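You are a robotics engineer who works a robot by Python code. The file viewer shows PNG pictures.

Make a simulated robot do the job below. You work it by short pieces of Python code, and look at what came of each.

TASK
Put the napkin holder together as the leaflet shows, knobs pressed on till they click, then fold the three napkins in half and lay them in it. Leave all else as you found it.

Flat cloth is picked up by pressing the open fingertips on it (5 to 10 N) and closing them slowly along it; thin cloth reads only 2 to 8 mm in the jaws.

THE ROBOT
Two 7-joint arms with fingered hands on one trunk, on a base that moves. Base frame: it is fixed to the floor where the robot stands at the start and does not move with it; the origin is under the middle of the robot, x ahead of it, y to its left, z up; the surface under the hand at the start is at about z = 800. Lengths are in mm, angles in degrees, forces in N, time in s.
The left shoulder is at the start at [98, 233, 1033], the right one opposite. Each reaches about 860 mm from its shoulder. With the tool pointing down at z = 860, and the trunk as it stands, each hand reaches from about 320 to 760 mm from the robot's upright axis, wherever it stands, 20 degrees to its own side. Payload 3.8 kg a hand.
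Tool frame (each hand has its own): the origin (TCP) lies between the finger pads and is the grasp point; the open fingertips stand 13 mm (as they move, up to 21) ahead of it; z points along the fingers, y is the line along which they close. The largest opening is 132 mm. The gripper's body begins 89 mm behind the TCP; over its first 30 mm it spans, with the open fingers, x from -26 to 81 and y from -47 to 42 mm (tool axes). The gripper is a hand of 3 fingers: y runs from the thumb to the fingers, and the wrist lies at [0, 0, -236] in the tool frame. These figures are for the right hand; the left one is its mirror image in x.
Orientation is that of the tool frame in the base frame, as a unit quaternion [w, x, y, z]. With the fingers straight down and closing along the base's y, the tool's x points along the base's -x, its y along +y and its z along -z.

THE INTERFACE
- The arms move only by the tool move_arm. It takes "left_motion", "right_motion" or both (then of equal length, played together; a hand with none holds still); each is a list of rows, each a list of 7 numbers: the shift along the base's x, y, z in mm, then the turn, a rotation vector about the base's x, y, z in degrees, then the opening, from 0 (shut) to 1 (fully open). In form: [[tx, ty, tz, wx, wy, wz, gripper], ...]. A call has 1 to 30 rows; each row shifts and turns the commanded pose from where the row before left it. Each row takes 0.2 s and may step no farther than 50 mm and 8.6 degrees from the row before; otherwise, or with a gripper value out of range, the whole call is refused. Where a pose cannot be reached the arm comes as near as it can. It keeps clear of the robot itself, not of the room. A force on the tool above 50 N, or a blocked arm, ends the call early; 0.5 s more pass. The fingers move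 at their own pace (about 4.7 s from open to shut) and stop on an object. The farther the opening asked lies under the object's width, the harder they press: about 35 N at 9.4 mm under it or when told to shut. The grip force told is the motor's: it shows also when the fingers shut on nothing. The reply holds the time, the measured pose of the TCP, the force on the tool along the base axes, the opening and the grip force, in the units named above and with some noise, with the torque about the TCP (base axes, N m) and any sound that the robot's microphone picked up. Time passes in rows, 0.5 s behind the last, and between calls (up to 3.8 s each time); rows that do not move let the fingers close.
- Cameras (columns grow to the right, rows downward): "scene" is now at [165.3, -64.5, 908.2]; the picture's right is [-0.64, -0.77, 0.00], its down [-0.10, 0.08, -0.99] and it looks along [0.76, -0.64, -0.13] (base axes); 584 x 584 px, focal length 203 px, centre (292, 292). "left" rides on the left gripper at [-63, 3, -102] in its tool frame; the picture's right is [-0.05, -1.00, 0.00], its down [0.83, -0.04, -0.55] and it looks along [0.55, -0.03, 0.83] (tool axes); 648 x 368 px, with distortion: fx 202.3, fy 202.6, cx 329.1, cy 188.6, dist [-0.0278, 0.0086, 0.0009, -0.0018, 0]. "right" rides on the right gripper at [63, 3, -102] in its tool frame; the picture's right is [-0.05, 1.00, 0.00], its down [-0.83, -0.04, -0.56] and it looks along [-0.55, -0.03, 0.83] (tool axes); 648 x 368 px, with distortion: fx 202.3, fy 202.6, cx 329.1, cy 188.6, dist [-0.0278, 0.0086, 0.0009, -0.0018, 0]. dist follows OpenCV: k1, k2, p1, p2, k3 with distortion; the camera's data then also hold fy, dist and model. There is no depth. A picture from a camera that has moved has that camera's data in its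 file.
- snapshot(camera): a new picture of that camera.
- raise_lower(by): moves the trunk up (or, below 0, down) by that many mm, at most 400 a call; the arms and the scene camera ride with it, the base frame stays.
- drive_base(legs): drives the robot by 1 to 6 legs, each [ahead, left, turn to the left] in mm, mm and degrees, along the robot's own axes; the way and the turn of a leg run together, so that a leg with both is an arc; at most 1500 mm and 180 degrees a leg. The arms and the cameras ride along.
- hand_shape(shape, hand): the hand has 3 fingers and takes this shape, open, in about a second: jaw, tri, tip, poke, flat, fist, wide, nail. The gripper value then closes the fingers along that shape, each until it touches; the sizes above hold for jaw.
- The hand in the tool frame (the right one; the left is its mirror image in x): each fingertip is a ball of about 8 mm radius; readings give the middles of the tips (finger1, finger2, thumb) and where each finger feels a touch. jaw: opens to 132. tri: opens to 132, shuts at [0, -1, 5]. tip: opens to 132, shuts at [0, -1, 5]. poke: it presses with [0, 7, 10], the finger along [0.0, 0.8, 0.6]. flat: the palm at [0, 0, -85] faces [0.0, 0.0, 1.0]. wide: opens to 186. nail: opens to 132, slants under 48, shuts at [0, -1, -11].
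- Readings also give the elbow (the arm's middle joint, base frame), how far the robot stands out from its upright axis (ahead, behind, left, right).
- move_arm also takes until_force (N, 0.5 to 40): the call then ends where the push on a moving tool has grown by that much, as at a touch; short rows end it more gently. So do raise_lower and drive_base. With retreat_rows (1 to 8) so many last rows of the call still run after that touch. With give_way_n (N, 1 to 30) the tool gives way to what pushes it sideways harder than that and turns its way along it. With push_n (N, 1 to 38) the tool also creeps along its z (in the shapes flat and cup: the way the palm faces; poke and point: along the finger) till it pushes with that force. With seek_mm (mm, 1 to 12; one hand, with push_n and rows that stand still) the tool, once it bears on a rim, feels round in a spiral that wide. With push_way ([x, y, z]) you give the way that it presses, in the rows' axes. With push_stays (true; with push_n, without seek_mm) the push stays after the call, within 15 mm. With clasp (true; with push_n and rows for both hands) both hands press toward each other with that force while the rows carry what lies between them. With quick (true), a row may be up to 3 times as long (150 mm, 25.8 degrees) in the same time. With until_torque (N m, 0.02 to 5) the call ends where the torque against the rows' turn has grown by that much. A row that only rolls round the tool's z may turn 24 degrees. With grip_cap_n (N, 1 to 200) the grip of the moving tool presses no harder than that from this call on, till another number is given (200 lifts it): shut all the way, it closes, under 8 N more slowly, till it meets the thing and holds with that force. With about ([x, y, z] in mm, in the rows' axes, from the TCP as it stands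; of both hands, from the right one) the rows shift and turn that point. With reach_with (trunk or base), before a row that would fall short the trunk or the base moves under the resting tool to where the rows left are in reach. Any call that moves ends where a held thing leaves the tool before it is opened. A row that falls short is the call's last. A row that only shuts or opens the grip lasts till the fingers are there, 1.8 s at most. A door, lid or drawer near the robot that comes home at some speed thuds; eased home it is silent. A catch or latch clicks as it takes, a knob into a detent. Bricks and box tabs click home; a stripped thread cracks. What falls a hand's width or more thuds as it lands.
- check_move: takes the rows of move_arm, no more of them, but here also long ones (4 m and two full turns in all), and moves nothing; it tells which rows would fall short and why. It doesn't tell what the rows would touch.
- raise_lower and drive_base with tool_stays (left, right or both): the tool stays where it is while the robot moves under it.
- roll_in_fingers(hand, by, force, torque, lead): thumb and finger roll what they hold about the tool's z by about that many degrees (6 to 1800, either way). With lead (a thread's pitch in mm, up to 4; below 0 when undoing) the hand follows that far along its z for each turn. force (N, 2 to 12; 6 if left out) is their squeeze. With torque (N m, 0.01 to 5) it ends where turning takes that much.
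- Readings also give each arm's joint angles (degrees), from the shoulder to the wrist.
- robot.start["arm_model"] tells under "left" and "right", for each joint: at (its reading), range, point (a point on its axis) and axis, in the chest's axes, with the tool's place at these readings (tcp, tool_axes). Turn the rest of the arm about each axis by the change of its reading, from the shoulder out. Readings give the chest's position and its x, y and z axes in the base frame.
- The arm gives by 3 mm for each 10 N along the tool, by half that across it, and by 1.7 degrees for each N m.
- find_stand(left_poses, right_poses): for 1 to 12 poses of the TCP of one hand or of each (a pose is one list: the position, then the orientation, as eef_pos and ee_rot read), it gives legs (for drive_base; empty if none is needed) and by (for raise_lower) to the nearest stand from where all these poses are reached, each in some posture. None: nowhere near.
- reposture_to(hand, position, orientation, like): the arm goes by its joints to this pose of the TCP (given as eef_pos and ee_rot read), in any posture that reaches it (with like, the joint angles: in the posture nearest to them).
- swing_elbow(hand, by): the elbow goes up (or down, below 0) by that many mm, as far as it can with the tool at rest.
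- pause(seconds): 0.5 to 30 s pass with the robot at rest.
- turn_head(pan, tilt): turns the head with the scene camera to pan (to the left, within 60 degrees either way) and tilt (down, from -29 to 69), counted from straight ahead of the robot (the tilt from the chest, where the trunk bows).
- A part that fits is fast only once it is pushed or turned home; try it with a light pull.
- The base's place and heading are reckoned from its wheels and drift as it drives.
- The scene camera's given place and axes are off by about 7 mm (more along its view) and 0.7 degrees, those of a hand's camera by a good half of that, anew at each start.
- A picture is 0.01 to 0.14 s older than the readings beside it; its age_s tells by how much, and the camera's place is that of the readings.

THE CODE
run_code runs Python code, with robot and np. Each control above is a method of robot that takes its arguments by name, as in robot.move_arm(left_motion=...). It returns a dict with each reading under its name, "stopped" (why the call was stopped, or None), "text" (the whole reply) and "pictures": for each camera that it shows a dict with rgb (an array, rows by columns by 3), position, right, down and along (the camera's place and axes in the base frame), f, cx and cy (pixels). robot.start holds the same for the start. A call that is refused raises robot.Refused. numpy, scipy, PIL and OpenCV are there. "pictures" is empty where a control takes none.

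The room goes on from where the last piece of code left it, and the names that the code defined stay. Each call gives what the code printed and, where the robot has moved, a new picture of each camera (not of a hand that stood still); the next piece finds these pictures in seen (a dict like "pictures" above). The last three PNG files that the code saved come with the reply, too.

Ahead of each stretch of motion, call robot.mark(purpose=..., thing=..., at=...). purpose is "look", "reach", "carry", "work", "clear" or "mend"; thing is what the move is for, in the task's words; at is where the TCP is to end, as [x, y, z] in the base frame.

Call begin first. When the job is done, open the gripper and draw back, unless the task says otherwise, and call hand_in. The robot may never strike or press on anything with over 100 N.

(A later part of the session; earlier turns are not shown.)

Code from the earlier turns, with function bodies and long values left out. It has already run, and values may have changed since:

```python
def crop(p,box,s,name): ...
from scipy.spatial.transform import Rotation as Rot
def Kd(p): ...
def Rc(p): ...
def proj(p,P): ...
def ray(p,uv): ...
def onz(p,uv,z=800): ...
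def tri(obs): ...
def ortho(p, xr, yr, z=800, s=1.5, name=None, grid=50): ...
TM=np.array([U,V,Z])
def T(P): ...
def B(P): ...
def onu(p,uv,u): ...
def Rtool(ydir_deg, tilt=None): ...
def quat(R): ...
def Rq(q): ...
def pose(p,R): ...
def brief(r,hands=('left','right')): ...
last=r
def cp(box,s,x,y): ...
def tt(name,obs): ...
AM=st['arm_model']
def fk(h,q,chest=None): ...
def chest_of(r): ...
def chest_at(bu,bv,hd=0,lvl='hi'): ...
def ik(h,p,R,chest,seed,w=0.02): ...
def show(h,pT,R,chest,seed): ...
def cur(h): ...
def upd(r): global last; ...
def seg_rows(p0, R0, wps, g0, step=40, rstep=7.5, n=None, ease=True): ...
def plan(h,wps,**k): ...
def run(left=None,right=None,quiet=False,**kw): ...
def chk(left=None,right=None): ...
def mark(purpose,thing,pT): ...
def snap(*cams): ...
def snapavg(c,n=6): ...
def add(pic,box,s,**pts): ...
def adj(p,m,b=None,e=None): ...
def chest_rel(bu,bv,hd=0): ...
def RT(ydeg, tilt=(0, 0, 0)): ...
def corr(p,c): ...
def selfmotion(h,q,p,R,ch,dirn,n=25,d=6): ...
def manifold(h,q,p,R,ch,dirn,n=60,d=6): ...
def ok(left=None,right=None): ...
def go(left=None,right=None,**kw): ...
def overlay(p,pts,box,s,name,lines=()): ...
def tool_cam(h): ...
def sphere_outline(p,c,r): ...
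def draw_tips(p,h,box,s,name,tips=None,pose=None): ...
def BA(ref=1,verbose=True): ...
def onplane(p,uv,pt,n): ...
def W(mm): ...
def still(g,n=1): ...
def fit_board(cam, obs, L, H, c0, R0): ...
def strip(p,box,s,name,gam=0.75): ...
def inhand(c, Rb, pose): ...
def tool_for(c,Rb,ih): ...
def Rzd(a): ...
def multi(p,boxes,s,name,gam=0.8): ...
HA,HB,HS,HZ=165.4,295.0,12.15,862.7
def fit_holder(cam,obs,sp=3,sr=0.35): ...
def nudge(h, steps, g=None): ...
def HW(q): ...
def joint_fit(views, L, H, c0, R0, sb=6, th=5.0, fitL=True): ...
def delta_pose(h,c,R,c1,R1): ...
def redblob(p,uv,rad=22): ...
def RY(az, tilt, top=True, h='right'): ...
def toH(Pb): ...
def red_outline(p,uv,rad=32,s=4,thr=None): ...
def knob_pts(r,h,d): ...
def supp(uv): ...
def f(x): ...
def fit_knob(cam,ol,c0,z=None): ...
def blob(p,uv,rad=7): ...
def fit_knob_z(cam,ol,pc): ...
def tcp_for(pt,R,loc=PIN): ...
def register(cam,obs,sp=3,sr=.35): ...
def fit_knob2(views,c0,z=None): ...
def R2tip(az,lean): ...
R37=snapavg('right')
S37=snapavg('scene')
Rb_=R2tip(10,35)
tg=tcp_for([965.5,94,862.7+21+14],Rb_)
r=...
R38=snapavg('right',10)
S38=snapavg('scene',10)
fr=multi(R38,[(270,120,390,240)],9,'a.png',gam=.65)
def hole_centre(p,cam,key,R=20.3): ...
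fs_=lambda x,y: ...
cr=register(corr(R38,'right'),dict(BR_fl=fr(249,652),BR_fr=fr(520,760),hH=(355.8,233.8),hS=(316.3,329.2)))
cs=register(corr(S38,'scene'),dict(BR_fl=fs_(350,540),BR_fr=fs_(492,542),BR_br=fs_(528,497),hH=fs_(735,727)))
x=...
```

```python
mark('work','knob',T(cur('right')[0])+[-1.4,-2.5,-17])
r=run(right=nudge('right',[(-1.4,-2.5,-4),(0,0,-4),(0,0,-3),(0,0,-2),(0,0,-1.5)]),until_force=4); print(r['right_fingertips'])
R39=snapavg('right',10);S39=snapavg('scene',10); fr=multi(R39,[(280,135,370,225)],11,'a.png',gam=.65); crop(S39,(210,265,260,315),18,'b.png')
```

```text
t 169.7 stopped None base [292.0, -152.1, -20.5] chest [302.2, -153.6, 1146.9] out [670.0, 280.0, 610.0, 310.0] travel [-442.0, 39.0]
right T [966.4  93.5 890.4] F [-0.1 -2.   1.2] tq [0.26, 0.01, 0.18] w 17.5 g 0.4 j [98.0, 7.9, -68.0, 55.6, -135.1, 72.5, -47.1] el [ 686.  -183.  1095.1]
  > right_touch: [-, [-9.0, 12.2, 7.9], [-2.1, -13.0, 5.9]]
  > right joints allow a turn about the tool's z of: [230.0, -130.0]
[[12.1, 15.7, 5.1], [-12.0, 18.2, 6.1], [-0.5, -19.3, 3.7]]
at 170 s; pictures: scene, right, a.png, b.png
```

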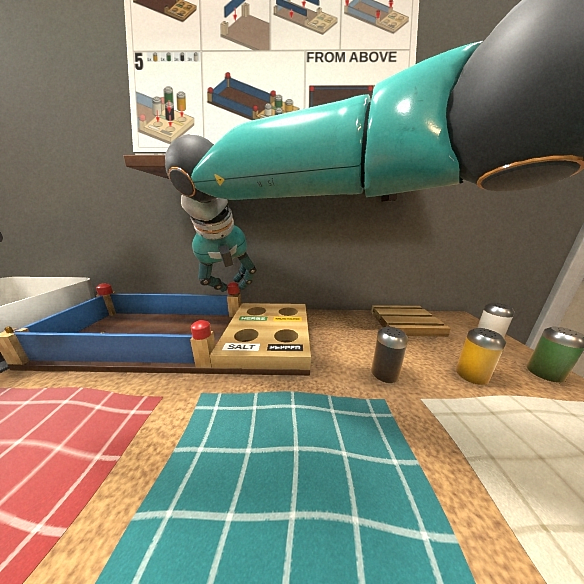

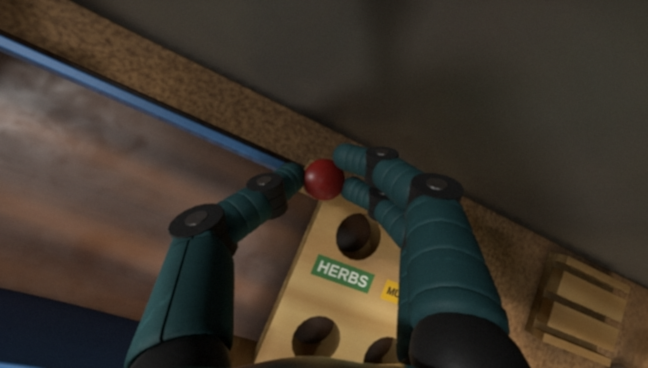

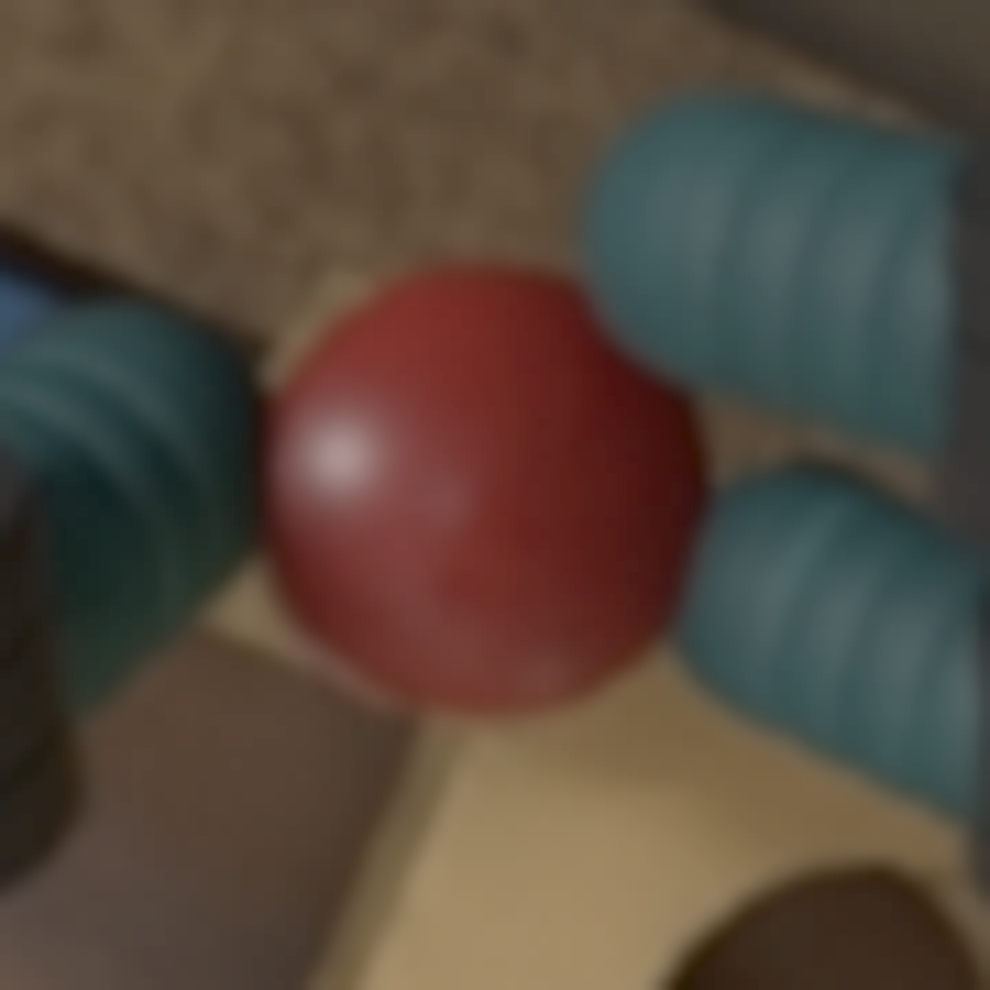

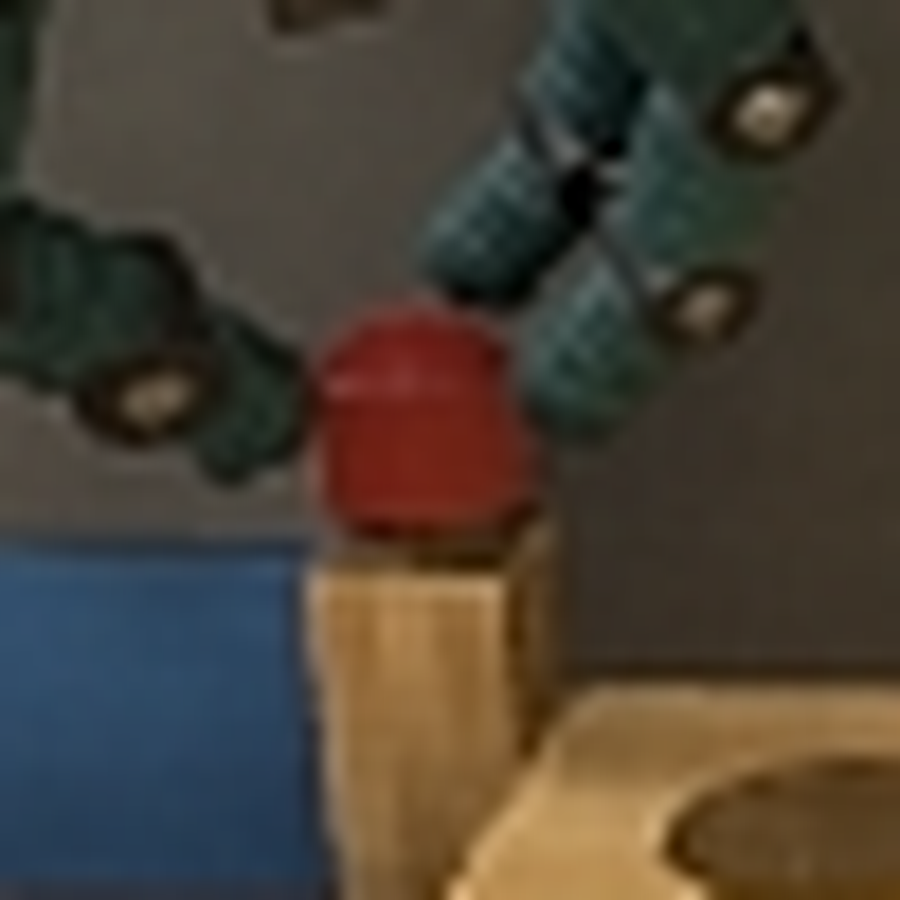

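```python
pr=corr(snapavg('right',6),'right'); ps=snapavg('scene',4)
uvk=proj(pr,B([963,92.5,875])); print(uvk)
bx=(int(uvk[0])-70,int(uvk[1])-60,int(uvk[0])+70,int(uvk[1])+60)
strip(pr,bx,7,'a.png')
crop(ps,(0,0,584,584),1.7,'b.png')
crop(pr,(0,0,648,368),1.7,'c.png')
pp,RR=cur('right')
for t in last['right_fingertips']: print(T(pp+RR@np.array(t)))
print(TM@RR if True else 0)
```

```text
[317.29517727 184.353962  ]
[984.4  85.5 896.1]
[968.9  72.2 883. ]
[960.2 110.6 882.9]
[[ 0.70915911  0.41212257  0.57205624]
 [ 0.46186269 -0.88458693  0.06472109]
 [ 0.5327065   0.21831388 -0.81765692]]
at 170 s; pictures: a.png, b.png, c.png
```

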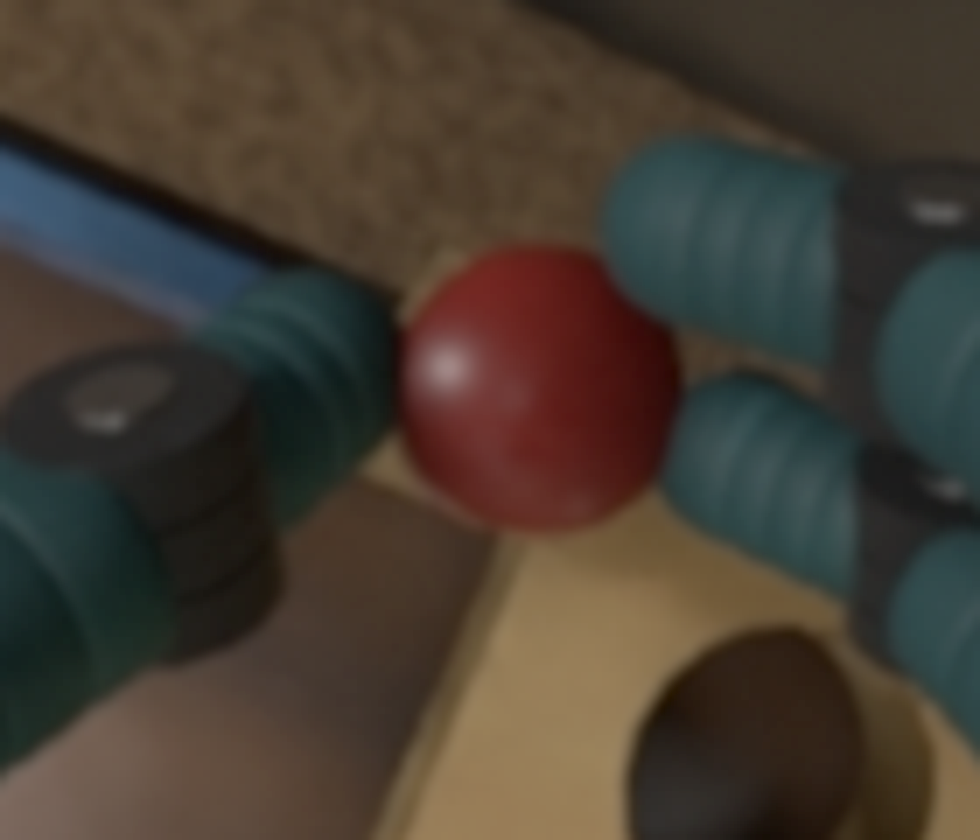

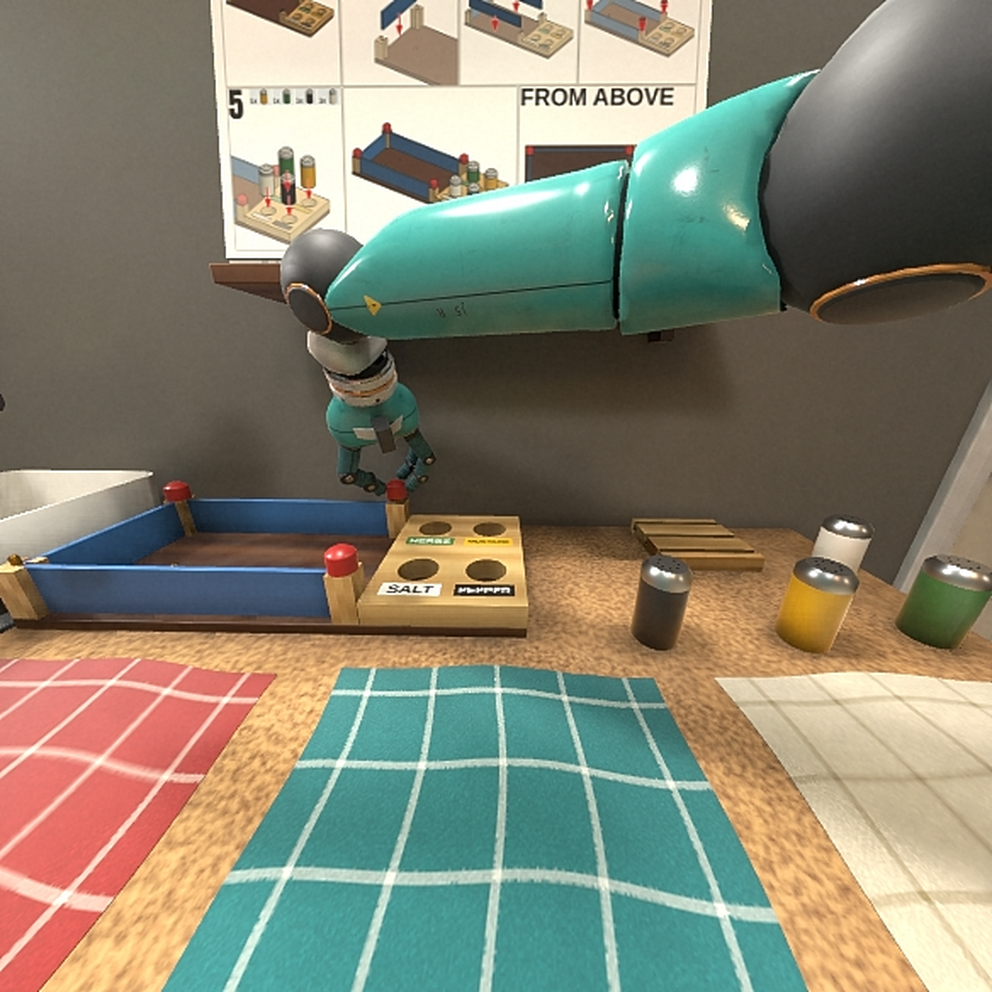

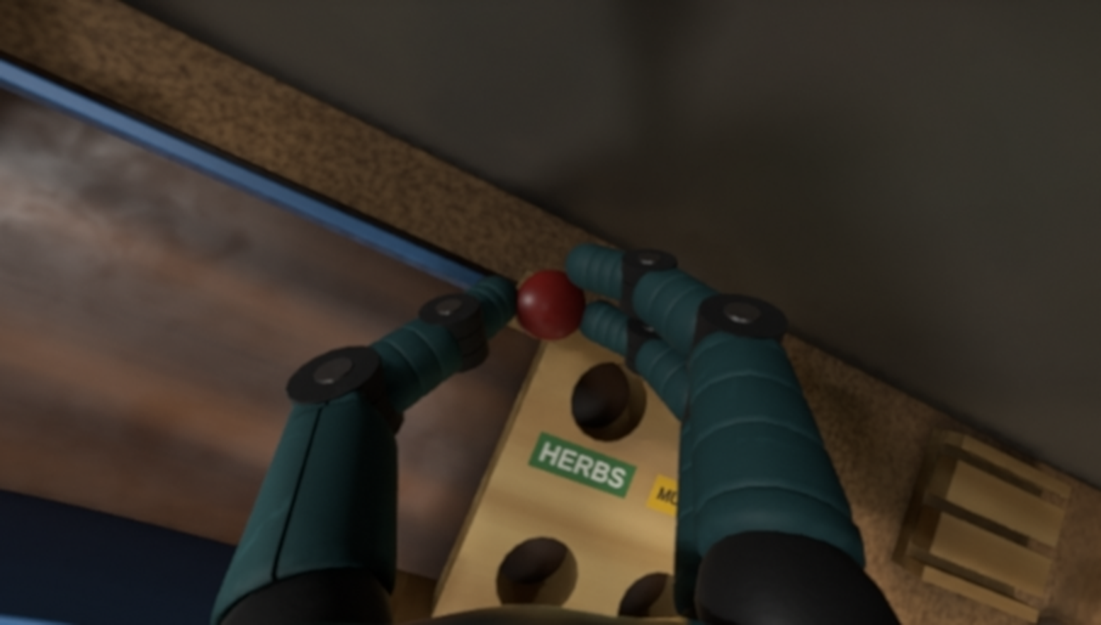

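```python
Rp_=R2tip(10,39)
print(np.round(TM@Rp_,3))
kc=np.array([964.5,91.4])
pP=tcp_for([kc[0]+1,kc[1],899],Rp_,np.array([-12,0,5.])); print(pP)
ax=TM@Rp_[:,2]; d=np.array([889,0,1100])-pP; d[1]=0; a2=np.array([ax[0],0,ax[2]]);a2/=np.linalg.norm(a2); print('shelf dist',np.linalg.norm(d-a2*(d@a2)))
mark('carry','knob',[966.4,93.5,889])
rows=nudge('right',[(0,0,-1.5)])+still(W(29),3)
r=run(right=rows)
print(last['right_fingertips'],last.get('right_touch'))
pr=corr(snapavg('right',4),'right'); strip(pr,bx,7,'a.png')
ps=snapavg('scene',6); uv=proj(ps,B([963,92.5,872])); print(uv); strip(ps,(int(uv[0])-35,int(uv[1])-30,int(uv[0])+35,int(uv[1])+25),12,'b.png')
```

```text
[[ 0.674  0.39   0.627]
 [ 0.454 -0.889  0.065]
 [ 0.582  0.241 -0.776]]
[970.45535165  96.52696274 909.87008478]
shelf dist 56.08170959106734
t 171.2 stopped None base [292.0, -152.1, -20.5] chest [302.2, -153.6, 1146.9] out [670.0, 280.0, 610.0, 310.0] travel [-442.0, 39.0]
right T [966.3  93.4 888.6] F [-0.2 -1.9  1.6] tq [0.27, 0.05, 0.17] w 29.8 g 0.2 j [97.9, 7.8, -68.1, 55.5, -135.2, 72.3, -47.0] el [ 684.8 -182.3 1094.1]
  > left_mean force: [0.06, 0.06, -0.2]
  > right_mean force: [-0.83, -1.82, 1.27]
  > right joints allow a turn about the tool's z of: [230.0, -130.0]
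[[12.3, 22.4, 4.8], [-11.7, 22.6, 5.9], [-0.3, -23.8, 4.2]] [None, [-9.0, 12.2, 7.9], [-2.1, -13.0, 5.9]]
[234.216307   290.58774289]
at 171 s; pictures: scene, right, a.png, b.png
```

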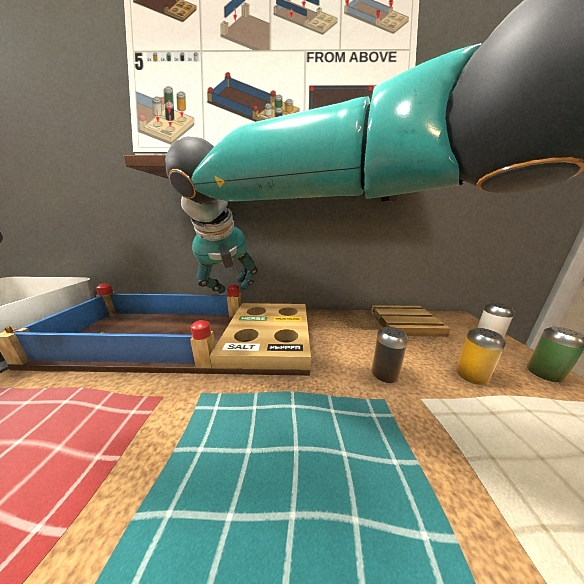

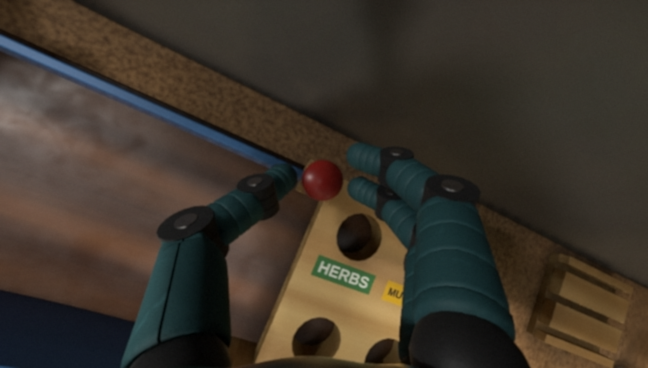

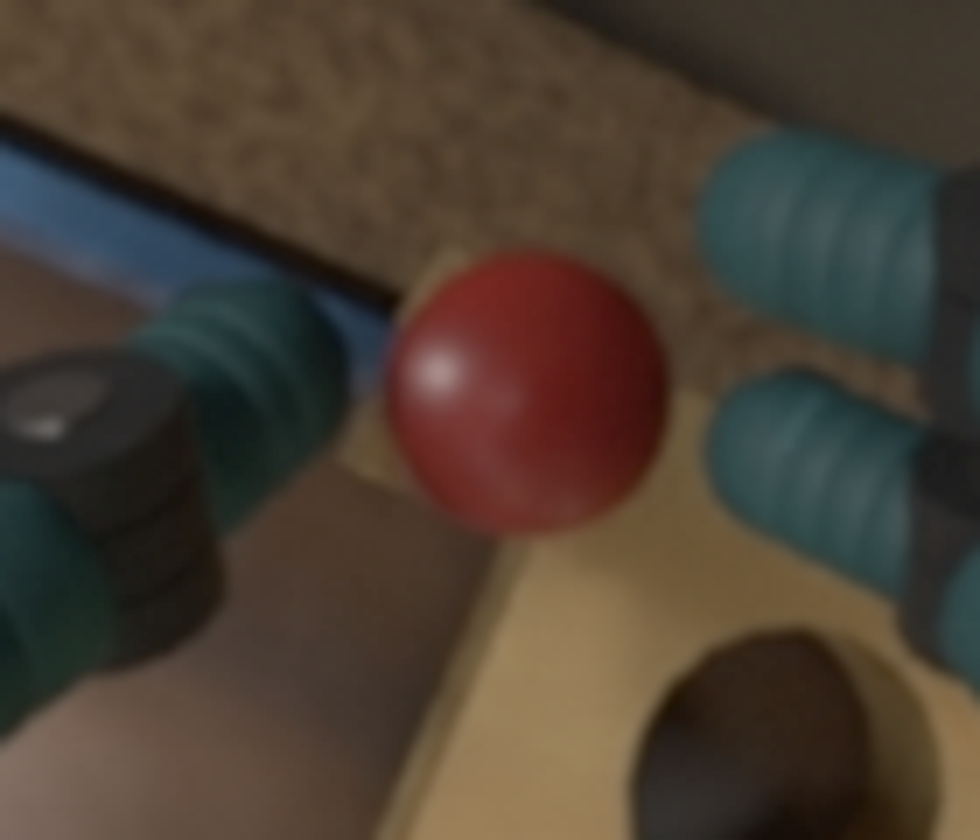

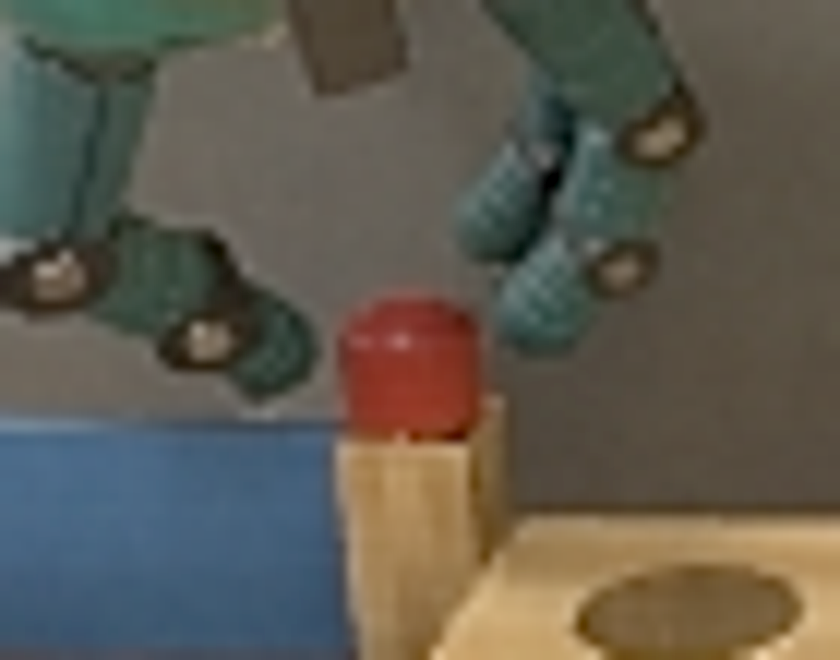

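```python
c_=cp(bx,7,528,393); print(T(onz(pr,c_,875)))
mark('reach','knob',pP)
p0=T(cur('right')[0])
rows=plan('right',[(p0+[0,0,12],R2tip(10,37),W(29)),(pP,Rp_,W(20))],step=12,rstep=3)
rows+=still(0,1)
r=go(right=rows)
print(r['right_fingertips'])
pp,RR=cur('right')
for t in last['right_fingertips']: print(T(pp+RR@np.array(t)))
pr=corr(snapavg('right',4),'right'); strip(pr,bx,7,'a.png')
ps=snapavg('scene',6); uv=proj(ps,B([963,92.5,882])); print(uv); strip(ps,(int(uv[0])-35,int(uv[1])-30,int(uv[0])+35,int(uv[1])+25),12,'b.png')
```

```text
[966.8  91.3 875. ]
t 173.3 stopped None base [292.0, -152.1, -20.5] chest [302.2, -153.6, 1146.9] out [670.0, 280.0, 610.0, 310.0] travel [-442.0, 39.0]
right T [970.2  97.  910.1] F [-0.7 -2.   1.2] tq [0.26, -0.03, 0.2] w 0.0 g 26.4 j [99.2, 8.6, -68.9, 58.3, -137.9, 73.2, -43.8] el [ 687.8 -184.4 1102. ]
  > right joints allow a turn about the tool's z of: [230.0, -140.0]
[[11.9, 0.8, 3.0], [-11.9, 2.4, 4.0], [-0.3, -0.9, 1.0]]
[980.4 101.9 914.9]
[965.6  89.7 900.7]
[970.3  97.8 908.9]
[233.78421084 286.39808064]
at 173 s; pictures: scene, right, a.png, b.png
```

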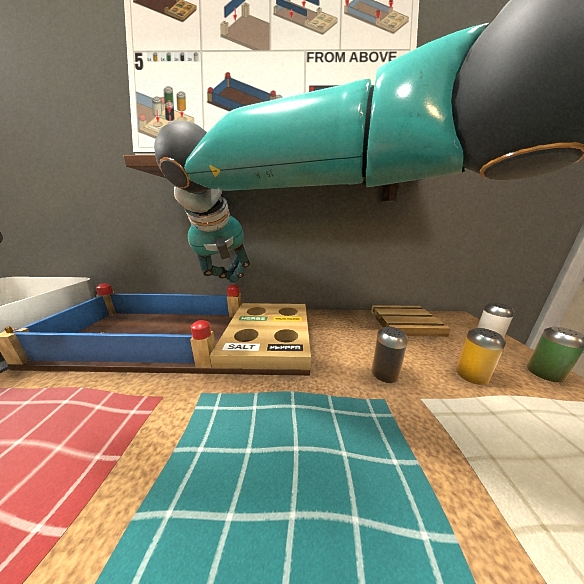

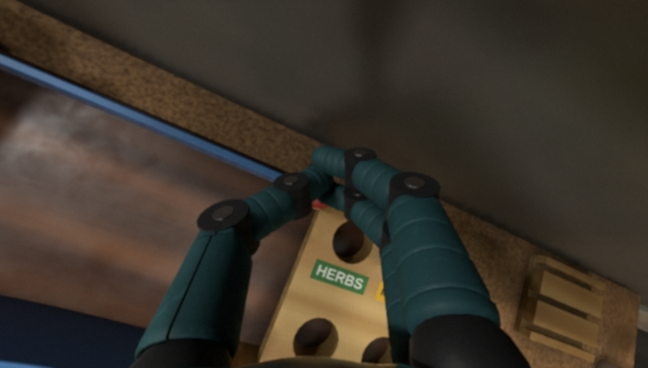

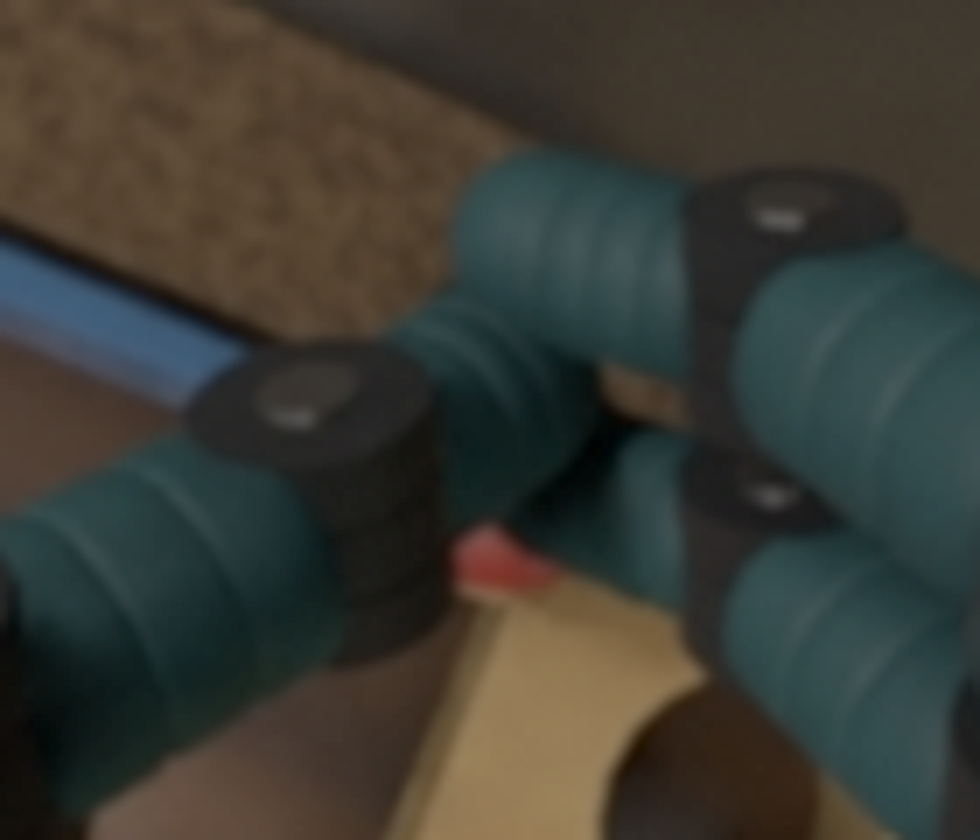

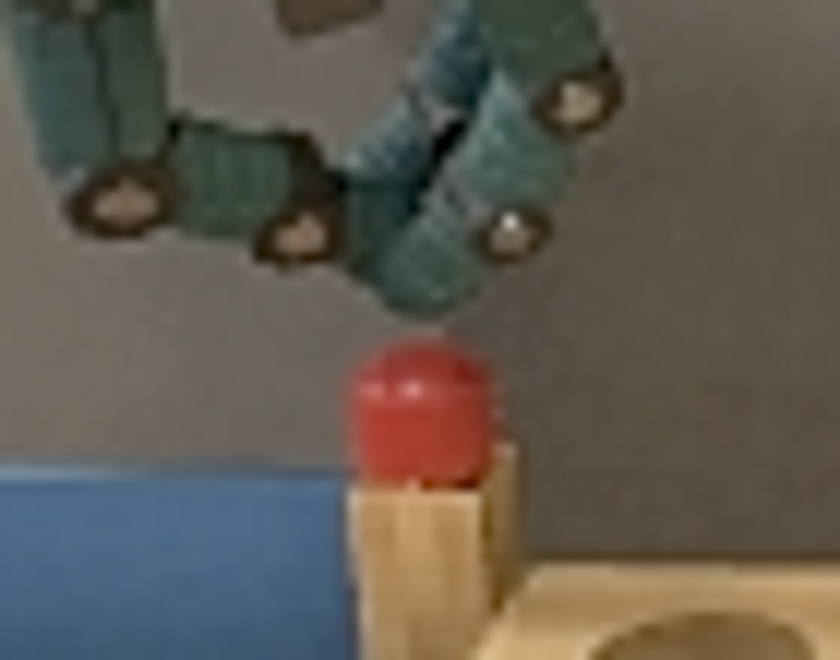

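```python
mark('work','knob',[971.5,97.8,897])
rows=nudge('right',[(1.3,0.8,-3)],0)+still(0,13)
r=run(right=rows,push_n=35,push_way=[0,0,-1])
print(r['right_fingertips'],r.get('right_touch'))
ps=snapavg('scene',6); uv=proj(ps,B([963,92.5,882])); print(uv); strip(ps,(int(uv[0])-35,int(uv[1])-30,int(uv[0])+35,int(uv[1])+25),12,'b.png')
```

```text
t 176.6 stopped None base [292.1, -152.1, -20.5] chest [299.9, -153.6, 1147.2] out [670.0, 280.0, 610.0, 310.0] travel [-442.0, 39.0]
right T [973.   97.9 901.3] F [ 4.1 -3.3 33.5] tq [0.15, 0.29, 0.23] w 4.6 g 20.5 j [98.6, 7.7, -69.9, 56.6, -139.3, 71.3, -43.5] el [ 685.4 -181.1 1097. ]
  > left_mean force: [0.15, 0.06, -0.07]
  > right_mean force: [-0.11, -3.02, 31.06]
  > right_touch: [-, [-13.9, -0.9, 5.9], -]
  > right joints allow a turn about the tool's z of: [230.0, -140.0]
  > heard: snap
[[12.5, -1.1, 2.4], [-12.5, 1.8, -0.5], [0.0, 0.5, -2.9]] [None, [-13.9, -0.9, 5.9], None]
[233.7258127  286.74506401]
at 177 s; pictures: scene, right, b.png
```

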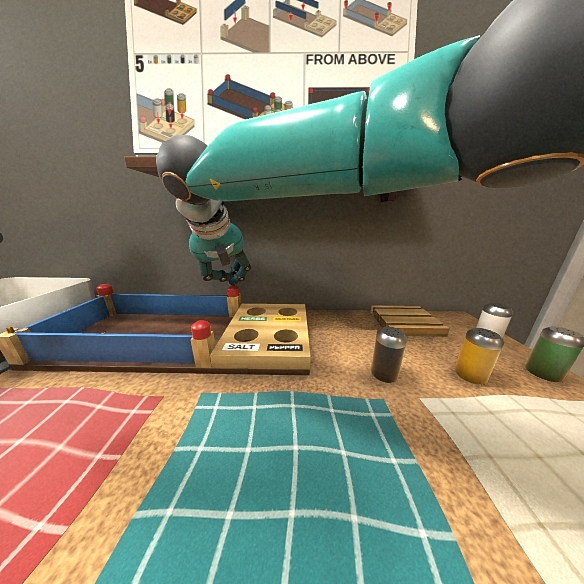

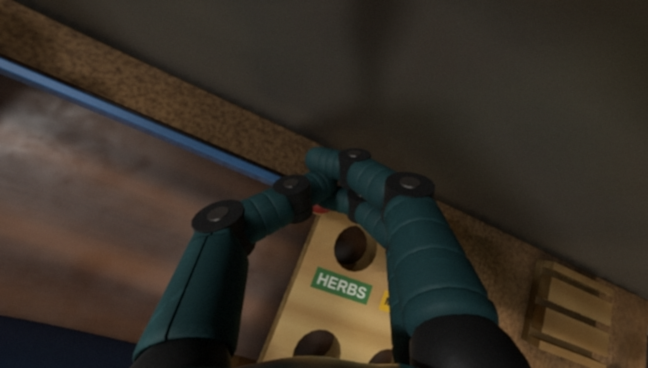

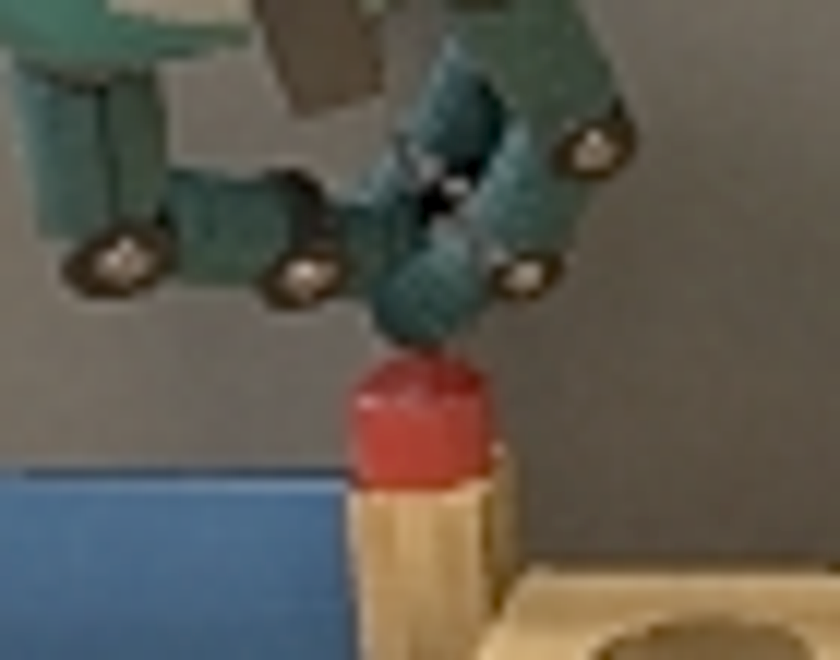

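```python
def pose(pT,R): return [*map(float,B(pT)),*map(float,quat(R))]
ch=chest_of(last)
for h in ('left','right'):
    q=np.array(last[h+'_joint angles']); _,_,pts=fk(h,q,ch); print(h,np.round(T(pts)).tolist(), AM[h]['range'])
k1=np.array([551.5,-185,815.3])
for yd in (190,150,110):
    L=[pose(k1,RT(yd)),pose(k1+[0,0,80],RT(yd)),pose([801.2,389.5,880],RT(yd+40)),pose([801.2,389.5,910],RT(yd+40))]
    r=robot.find_stand(left_poses=L); print(yd,r['text'])
Rr=[pose([935,40,905],RY(15,35)),pose([935,40,870],RY(15,35)),pose([793,-435,862],RY(-10,35)),pose([884,-425,862],RT(270)),pose([839,41,905],RT(300))]
r=robot.find_stand(left_poses=L,right_poses=Rr); print(r['text'])
r=robot.find_stand(right_poses=Rr); print(r['text'])
```

```text
left [[354.0, 135.0, 1142.0], [379.0, 198.0, 1154.0], [404.0, 289.0, 1175.0], [490.0, 494.0, 1224.0], [582.0, 456.0, 1220.0], [739.0, 330.0, 1198.0], [739.0, 330.0, 1143.0]] [[-66.0, 170.0], [-23.0, 147.0], [-147.0, 147.0], [2.0, 144.0], [-164.0, 164.0], [-115.0, 115.0], [-172.0, 172.0]]
right [[354.0, -213.0, 1141.0], [379.0, -275.0, 1157.0], [472.0, -256.0, 1138.0], [684.0, -182.0, 1098.0], [746.0, -104.0, 1089.0], [821.0, 83.0, 1082.0], [857.0, 87.0, 1040.0]] [[-66.0, 170.0], [-23.0, 147.0], [-147.0, 147.0], [2.0, 144.0], [-164.0, 164.0], [-115.0, 115.0], [-172.0, 172.0]]
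190 legs: [[0.0, -75.0, 0.0]]
by: 0.0
150 legs: [[0.0, -75.0, 0.0]]
by: 0.0
110 legs: [[0.0, -75.0, 0.0]]
by: 0.0
legs: [[75.0, 0.0, 0.0], [0.0, 0.0, -15.0]]
by: 0.0
legs: [[75.0, 0.0, 0.0]]
by: 0.0
at 177 s; pictures: scene
```

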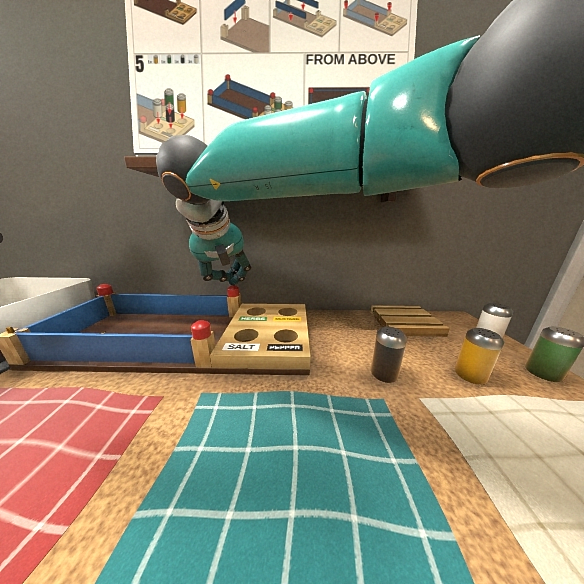

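```python
def longrows(h,wps,off=(0,0,0),start=None):
    p,R=start or cur(h); rows=[]
    for pT,Rn in wps:
        pn=B(np.array(pT,float)-off); Rn=R if Rn is None else Rn
        rows.append([*map(float,pn-p),*map(float,np.degrees(Rot.from_matrix(Rn@R.T).as_rotvec())),0.3]); p,R=pn,Rn
    return rows
def tryoff(h,wps,off):
    r=robot.check_move(**{h+'_motion':longrows(h,wps,np.array(off,float))}); return r['text']
for off in [(-110,0,0),(-75,0,0),(-50,-50,0),(0,-75,0),(-75,-50,0),(-110,-50,0)]:
    for yd in (180,160):
        wps=[(k1+[30,60,100],RT(yd)),(k1+[0,0,40],None),(k1,None),(k1+[30,60,100],None),([801,389,920],RT(190)),([801,389,878],None)]
        print(off,yd,tryoff('left',wps,off)[:420].replace('\n',' | '))
```

```text
(-110, 0, 0) 180 left hand would fall short: row 1, 2, 3, 4, 5, 6 (row 1: the arm would meet the other arm; short by 142.0 mm and 3.0 degrees; another posture of the arm reaches the last pose; with reach_with the robot looks for a place from which the rows are in reach) | left fingertips at the last pose, as now bent (base frame): [[968.0, 63.0, 872.0], [963.0, 40.0, 872.0], [1018.0, 41.0, 872.0]]
(-110, 0, 0) 160 left hand would fall short: row 1, 2, 3, 4, 5, 6 (row 1: the arm would meet the other arm; short by 151.0 mm and 10.0 degrees; another posture of the arm reaches the last pose; with reach_with the robot looks for a place from which the rows are in reach) | left fingertips at the last pose, as now bent (base frame): [[968.0, 63.0, 872.0], [963.0, 40.0, 872.0], [1018.0, 41.0, 872.0]]
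(-75, 0, 0) 180 left hand would fall short: row 1, 2, 3, 4, 5, 6 (row 1: the arm would meet the other arm; short by 42.0 mm and 1.0 degrees; another posture of the arm reaches the last pose; with reach_with the robot looks for a place from which the rows are in reach) | left fingertips at the last pose, as now bent (base frame): [[935.0, 75.0, 872.0], [931.0, 52.0, 872.0], [985.0, 53.0, 872.0]]
(-75, 0, 0) 160 left hand would fall short: row 1, 2, 3, 4, 5, 6 (row 1: the arm would meet the other arm; short by 42.0 mm and 3.0 degrees; another posture of the arm reaches the last pose; with reach_with the robot looks for a place from which the rows are in reach) | left fingertips at the last pose, as now bent (base frame): [[935.0, 75.0, 872.0], [931.0, 52.0, 872.0], [985.0, 53.0, 872.0]]
(-50, -50, 0) 180 left hand would fall short: row 2, 3 (row 2: the arm would meet the other arm; short by 30.0 mm and 0.0 degrees; another posture of the arm reaches the last pose; with reach_with the robot looks for a place from which the rows are in reach) | left fingertips at the last pose, as now bent (base frame): [[929.0, 131.0, 872.0], [925.0, 108.0, 872.0], [979.0, 109.0, 872.0]]
(-50, -50, 0) 160 left hand would fall short: row 2, 3 (row 2: the arm would meet the other arm; short by 30.0 mm and 0.0 degrees; another posture of the arm reaches the last pose; with reach_with the robot looks for a place from which the rows are in reach) | left fingertips at the last pose, as now bent (base frame): [[929.0, 131.0, 872.0], [925.0, 108.0, 872.0], [979.0, 109.0, 872.0]]
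(0, -75, 0) 180 every row is in reach | left fingertips at the last pose, as now bent (base frame): [[891.0, 172.0, 872.0], [886.0, 148.0, 872.0], [941.0, 150.0, 872.0]]
(0, -75, 0) 160 every row is in reach | left fingertips at the last pose, as now bent (base frame): [[891.0, 172.0, 872.0], [886.0, 148.0, 872.0], [941.0, 150.0, 872.0]]
(-75, -50, 0) 180 left hand would fall short: row 2, 3, 4 (row 2: the arm would meet the other arm; short by 52.0 mm and 0.0 degrees; another posture of the arm reaches the last pose; with reach_with the robot looks for a place from which the rows are in reach) | left fingertips at the last pose, as now bent (base frame): [[953.0, 122.0, 872.0], [948.0, 99.0, 872.0], [1002.0, 100.0, 872.0]]
(-75, -50, 0) 160 left hand would fall short: row 2, 3, 4 (row 2: the arm would meet the other arm; short by 52.0 mm and 0.0 degrees; another posture of the arm reaches the last pose; with reach_with the robot looks for a place from which the rows are in reach) | left fingertips at the last pose, as now bent (base frame): [[953.0, 122.0, 872.0], [948.0, 99.0, 872.0], [1002.0, 100.0, 872.0]]
(-110, -50, 0) 180 left hand would fall short: row 1, 2, 3, 4, 5, 6 (row 1: the arm would meet the other arm; short by 61.0 mm and 1.0 degrees; another posture of the arm reaches the last pose; with reach_with the robot looks for a place from which the rows are in reach) | left fingertips at the last pose, as now bent (base frame): [[986.0, 110.0, 872.0], [981.0, 87.0, 872.0], [1035.0, 88.0, 872.0]]
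(-110, -50, 0) 160 left hand would fall short: row 1, 2, 3, 4, 5, 6 (row 1: the arm would meet the other arm; short by 71.0 mm and 5.0 degrees; another posture of the arm reaches the last pose; with reach_with the robot looks for a place from which the rows are in reach) | left fingertips at the last pose, as now bent (base frame): [[986.0, 110.0, 872.0], [981.0, 87.0, 872.0], [1035.0, 88.0, 872.0]]
at 177 s; pictures: scene
```

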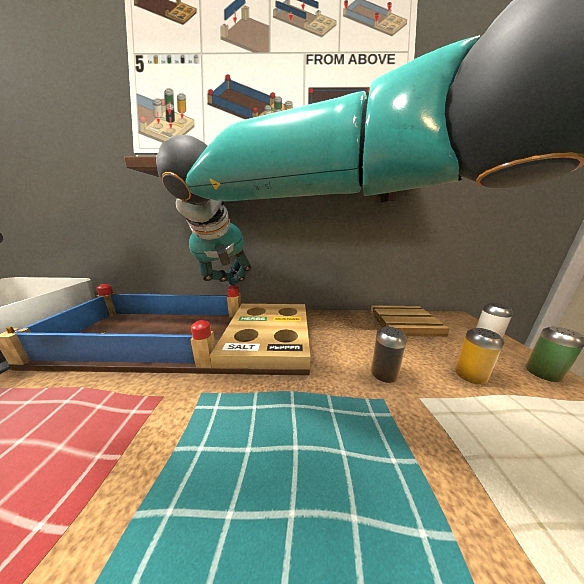

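```python
mark('clear','knob',[715,-290,935])
r=run(right=nudge('right',[(-1,0,9),(-3,-1,10)],0),quiet=True); brief(r,('right',))
Rs_=R2tip(0,33)
rows=plan('right',[([930,60,925],R2tip(10,39),W(20)),([830,-50,945],R2tip(8,37),W(45)),([740,-220,945],R2tip(3,35),W(62)),([715,-290,935],Rs_,W(62))],step=45)
r=go(right=rows)
for off in [(0,0,0),(0,-25,0),(0,-50,0),(0,-75,0),(-50,0,0),(-75,0,0),(-110,0,0)]:
    for yd in (180,160):
        wps=[(k1+[50,60,100],RT(yd)),(k1+[0,0,40],None),(k1,None),(k1+[50,60,100],None),([801,389,920],RT(190)),([801,389,878],None)]
        print(off,yd,tryoff('left',wps,off)[:200].replace('\n',' | '))
```

```text
t 177.5 stopped None base [292.0, -152.1, -20.5] chest [302.2, -153.5, 1146.7] out [670.0, 280.0, 610.0, 310.0] travel [-442.0, 39.0]
right T [967.6  97.  904.4] F [ 1.1 -1.7  3.3] tq [0.24, 0.05, 0.2] w 4.2 g 34.8 j [98.8, 9.0, -69.7, 59.3, -138.1, 72.7, -42.7] el [ 687.8 -187.5 1098.9]
  > right_touch: [-, [-13.8, 1.1, 9.8], -]
  > right joints allow a turn about the tool's z of: [230.0, -140.0]
right hand would fall short: row 10, 11, 12 (row 10: joint 4, 6 at its end (1 is at the shoulder); short by 23.0 mm and 1.0 degrees; the last pose is in reach with the trunk moved by -200.0 mm; with reach_with the robot looks for a place from which the rows are in reach)
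right fingertips at the last pose, as now bent (base frame): [[580.0, -526.0, 935.0], [559.0, -527.0, 923.0], [569.0, -516.0, 931.0]]
Traceback (most recent call last):
  File "code112", line 5, in <module>
    r=go(right=rows)
  File "code25", line 7, in go
    ok(left and left[:30],right and right[:30]); return run(left=left,right=right,**kw)
    ~~^^^^^^^^^^^^^^^^^^^^^^^^^^^^^^^^^^^^^^^^^
  File "code25", line 5, in ok
    if 'fall short' in t: print(t); raise RuntimeError('short')
                                    ^^^^^^^^^^^^^^^^^^^^^^^^^^^
RuntimeError: short
at 177 s; pictures: scene, right
```

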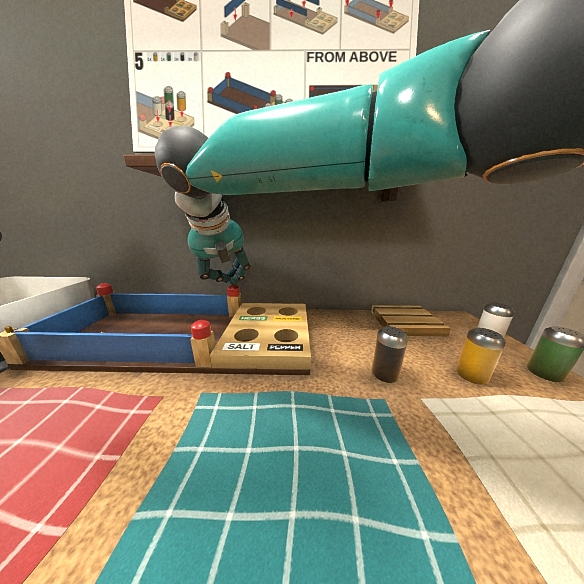

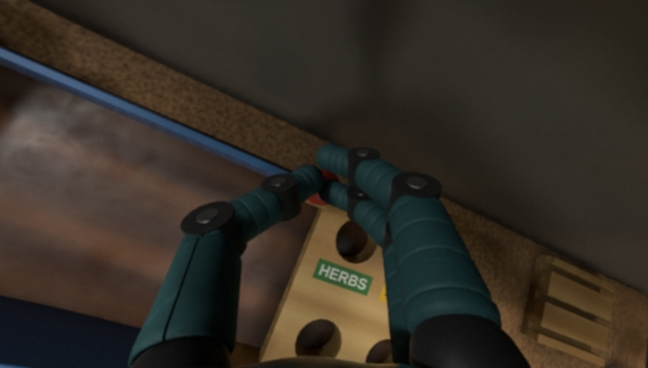

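```python
q0=np.array(last['right_joint angles'])
for bu,bv in [(327,-40),(327,-115),(290,-90),(250,-40)]:
    ch=chest_rel(bu,bv); print('--- base',bu,bv)
    q=q0
    for nm,pT,R in [('mH',[937,-27,912],R2tip(20,33)),('mid',[840,-200,915],R2tip(10,33)),('mG',[790,-313,868],R2tip(0,33)),('hG',[796,-432,868],R2tip(-10,33)),('hH',[937,43,912],R2tip(30,35)),('sG',[884,-425,868],RT(270)),('sH',[839,41,915],Rzd(20)@RT(270,[0,-6,0])),('pG',[788,-183,868],RT(270))]:
        print(nm,end=' '); q=show('right',pT,R,ch,q if nm!='hH' else q0)
```

```text
--- base 327 -40
mH right [937, -27, 912] err 0.0 [  92.   35.  -67.   90. -128.   75.  -52.] elbow [ 698. -337. 1103.] wrist [ 812.  -61. 1110.]
mid right [840, -200, 915] err 0.0 [  80.   65.  -63.  126. -129.   80.  -38.] elbow [ 619. -496. 1120.] wrist [ 712. -212. 1113.]
mG right [790, -313, 868] err 0.0 [  67.   83.  -64.  135. -137.   71.  -29.] elbow [ 533. -563. 1138.] wrist [ 661. -302. 1066.]
hG right [796, -432, 868] err 0.0 [  62.   98.  -66.  128. -133.   56.  -31.] elbow [ 472. -585. 1189.] wrist [ 671. -399. 1066.]
hH right [937, 43, 912] err 0.0 [  94.   27.  -68.   83. -128.   69.  -60.] elbow [ 704. -293. 1101.] wrist [ 814.  -16. 1105.]
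sG right [884, -425, 868] err 0.0 [ 77.  70. -58.  76. -94.  87. -66.] elbow [ 600. -515. 1124.] wrist [ 884. -425. 1104.]
sH right [839, 41, 915] err 0.0 [ 100.   20.  -66.   75. -103.   92.  -35.] elbow [ 707. -244. 1125.] wrist [ 816.   33. 1150.]
pG right [788, -183, 868] err 0.0 [ 82.  55. -62. 107. -99.  91. -21.] elbow [ 652. -450. 1101.] wrist [ 788. -183. 1104.]
--- base 327 -115
mH right [937, -27, 912] err 0.0 [  95.   23.  -68.   79. -130.   76.  -51.] elbow [ 705. -340. 1102.] wrist [ 812.  -61. 1110.]
mid right [840, -200, 915] err 0.0 [  84.   51.  -64.  121. -131.   88.  -33.] elbow [ 663. -507. 1099.] wrist [ 712. -212. 1113.]
mG right [790, -313, 868] err 0.0 [  71.   68.  -65.  134. -139.   85.  -24.] elbow [ 592. -592. 1095.] wrist [ 661. -302. 1066.]
hG right [796, -432, 868] err 0.0 [  65.   86.  -63.  132. -136.   72.  -24.] elbow [ 520. -644. 1147.] wrist [ 671. -399. 1066.]
hH right [937, 43, 912] err 0.0 [  98.   14.  -68.   69. -129.   69.  -61.] elbow [ 700. -292. 1102.] wrist [ 814.  -16. 1105.]
sG right [884, -425, 868] err 0.0 [ 79.  64. -58.  82. -96.  89. -55.] elbow [ 621. -568. 1114.] wrist [ 884. -425. 1104.]
sH right [839, 41, 915] err 0.0 [ 105.    6.  -66.   56. -104.   90.  -39.] elbow [ 689. -238. 1133.] wrist [ 816.   33. 1150.]
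pG right [788, -183, 868] err 0.0 [  86.   43.  -63.  101. -101.   94.  -15.] elbow [ 681. -462. 1088.] wrist [ 788. -183. 1104.]
--- base 290 -90
mH right [937, -27, 912] err 0.0 [  95.   24.  -66.   72. -128.   72.  -58.] elbow [ 668. -323. 1104.] wrist [ 812.  -61. 1110.]
mid right [840, -200, 915] err 0.0 [  83.   54.  -63.  115. -130.   83.  -40.] elbow [ 618. -496. 1102.] wrist [ 712. -212. 1113.]
mG right [790, -313, 868] err 0.0 [  70.   70.  -63.  128. -136.   78.  -31.] elbow [ 546. -576. 1102.] wrist [ 661. -302. 1066.]
hG right [796, -432, 868] err 0.0 [  64.   86.  -61.  124. -132.   67.  -32.] elbow [ 484. -619. 1145.] wrist [ 671. -399. 1066.]
hH right [937, 43, 912] err 0.0 [  97.   16.  -66.   62. -126.   65.  -68.] elbow [ 664. -274. 1103.] wrist [ 814.  -16. 1105.]
sG right [884, -425, 868] err 0.0 [ 80.  59. -56.  68. -98.  90. -65.] elbow [ 601. -522. 1109.] wrist [ 884. -425. 1104.]
sH right [839, 41, 915] err 0.0 [ 104.    7.  -63.   50. -106.   90.  -47.] elbow [ 654. -218. 1132.] wrist [ 816.   33. 1150.]
pG right [788, -183, 868] err 0.0 [  84.   43.  -60.   94. -102.   95.  -23.] elbow [ 641. -443. 1084.] wrist [ 788. -183. 1104.]
--- base 250 -40
mH right [937, -27, 912] err 0.0 [  94.   28.  -65.   67. -125.   68.  -67.] elbow [ 627. -296. 1105.] wrist [ 812.  -61. 1110.]
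mid right [840, -200, 915] err 0.0 [  81.   59.  -60.  108. -127.   76.  -50.] elbow [ 562. -471. 1108.] wrist [ 712. -212. 1113.]
mG right [790, -313, 868] err 0.0 [  68.   75.  -60.  119. -132.   69.  -41.] elbow [ 488. -541. 1113.] wrist [ 661. -302. 1066.]
hG right [796, -432, 868] err 0.0 [  63.   86.  -59.  112. -127.   60.  -43.] elbow [ 440. -571. 1146.] wrist [ 671. -399. 1066.]
hH right [937, 43, 912] err 0.0 [  96.   20.  -64.   58. -123.   62.  -77.] elbow [ 627. -248. 1102.] wrist [ 814.  -16. 1105.]
sG right [884, -425, 868] err 0.0 [  85.   52.  -54.   44. -102.   90.  -82.] elbow [ 585. -436. 1110.] wrist [ 884. -425. 1104.]
sH right [839, 41, 915] err 0.0 [ 102.   11.  -60.   47. -108.   91.  -55.] elbow [ 621. -193. 1128.] wrist [ 816.   33. 1150.]
pG right [788, -183, 868] err 0.0 [  82.   45.  -55.   87. -104.   96.  -35.] elbow [ 593. -408. 1078.] wrist [ 788. -183. 1104.]
at 177 s; pictures: none, as the robot has not moved
```

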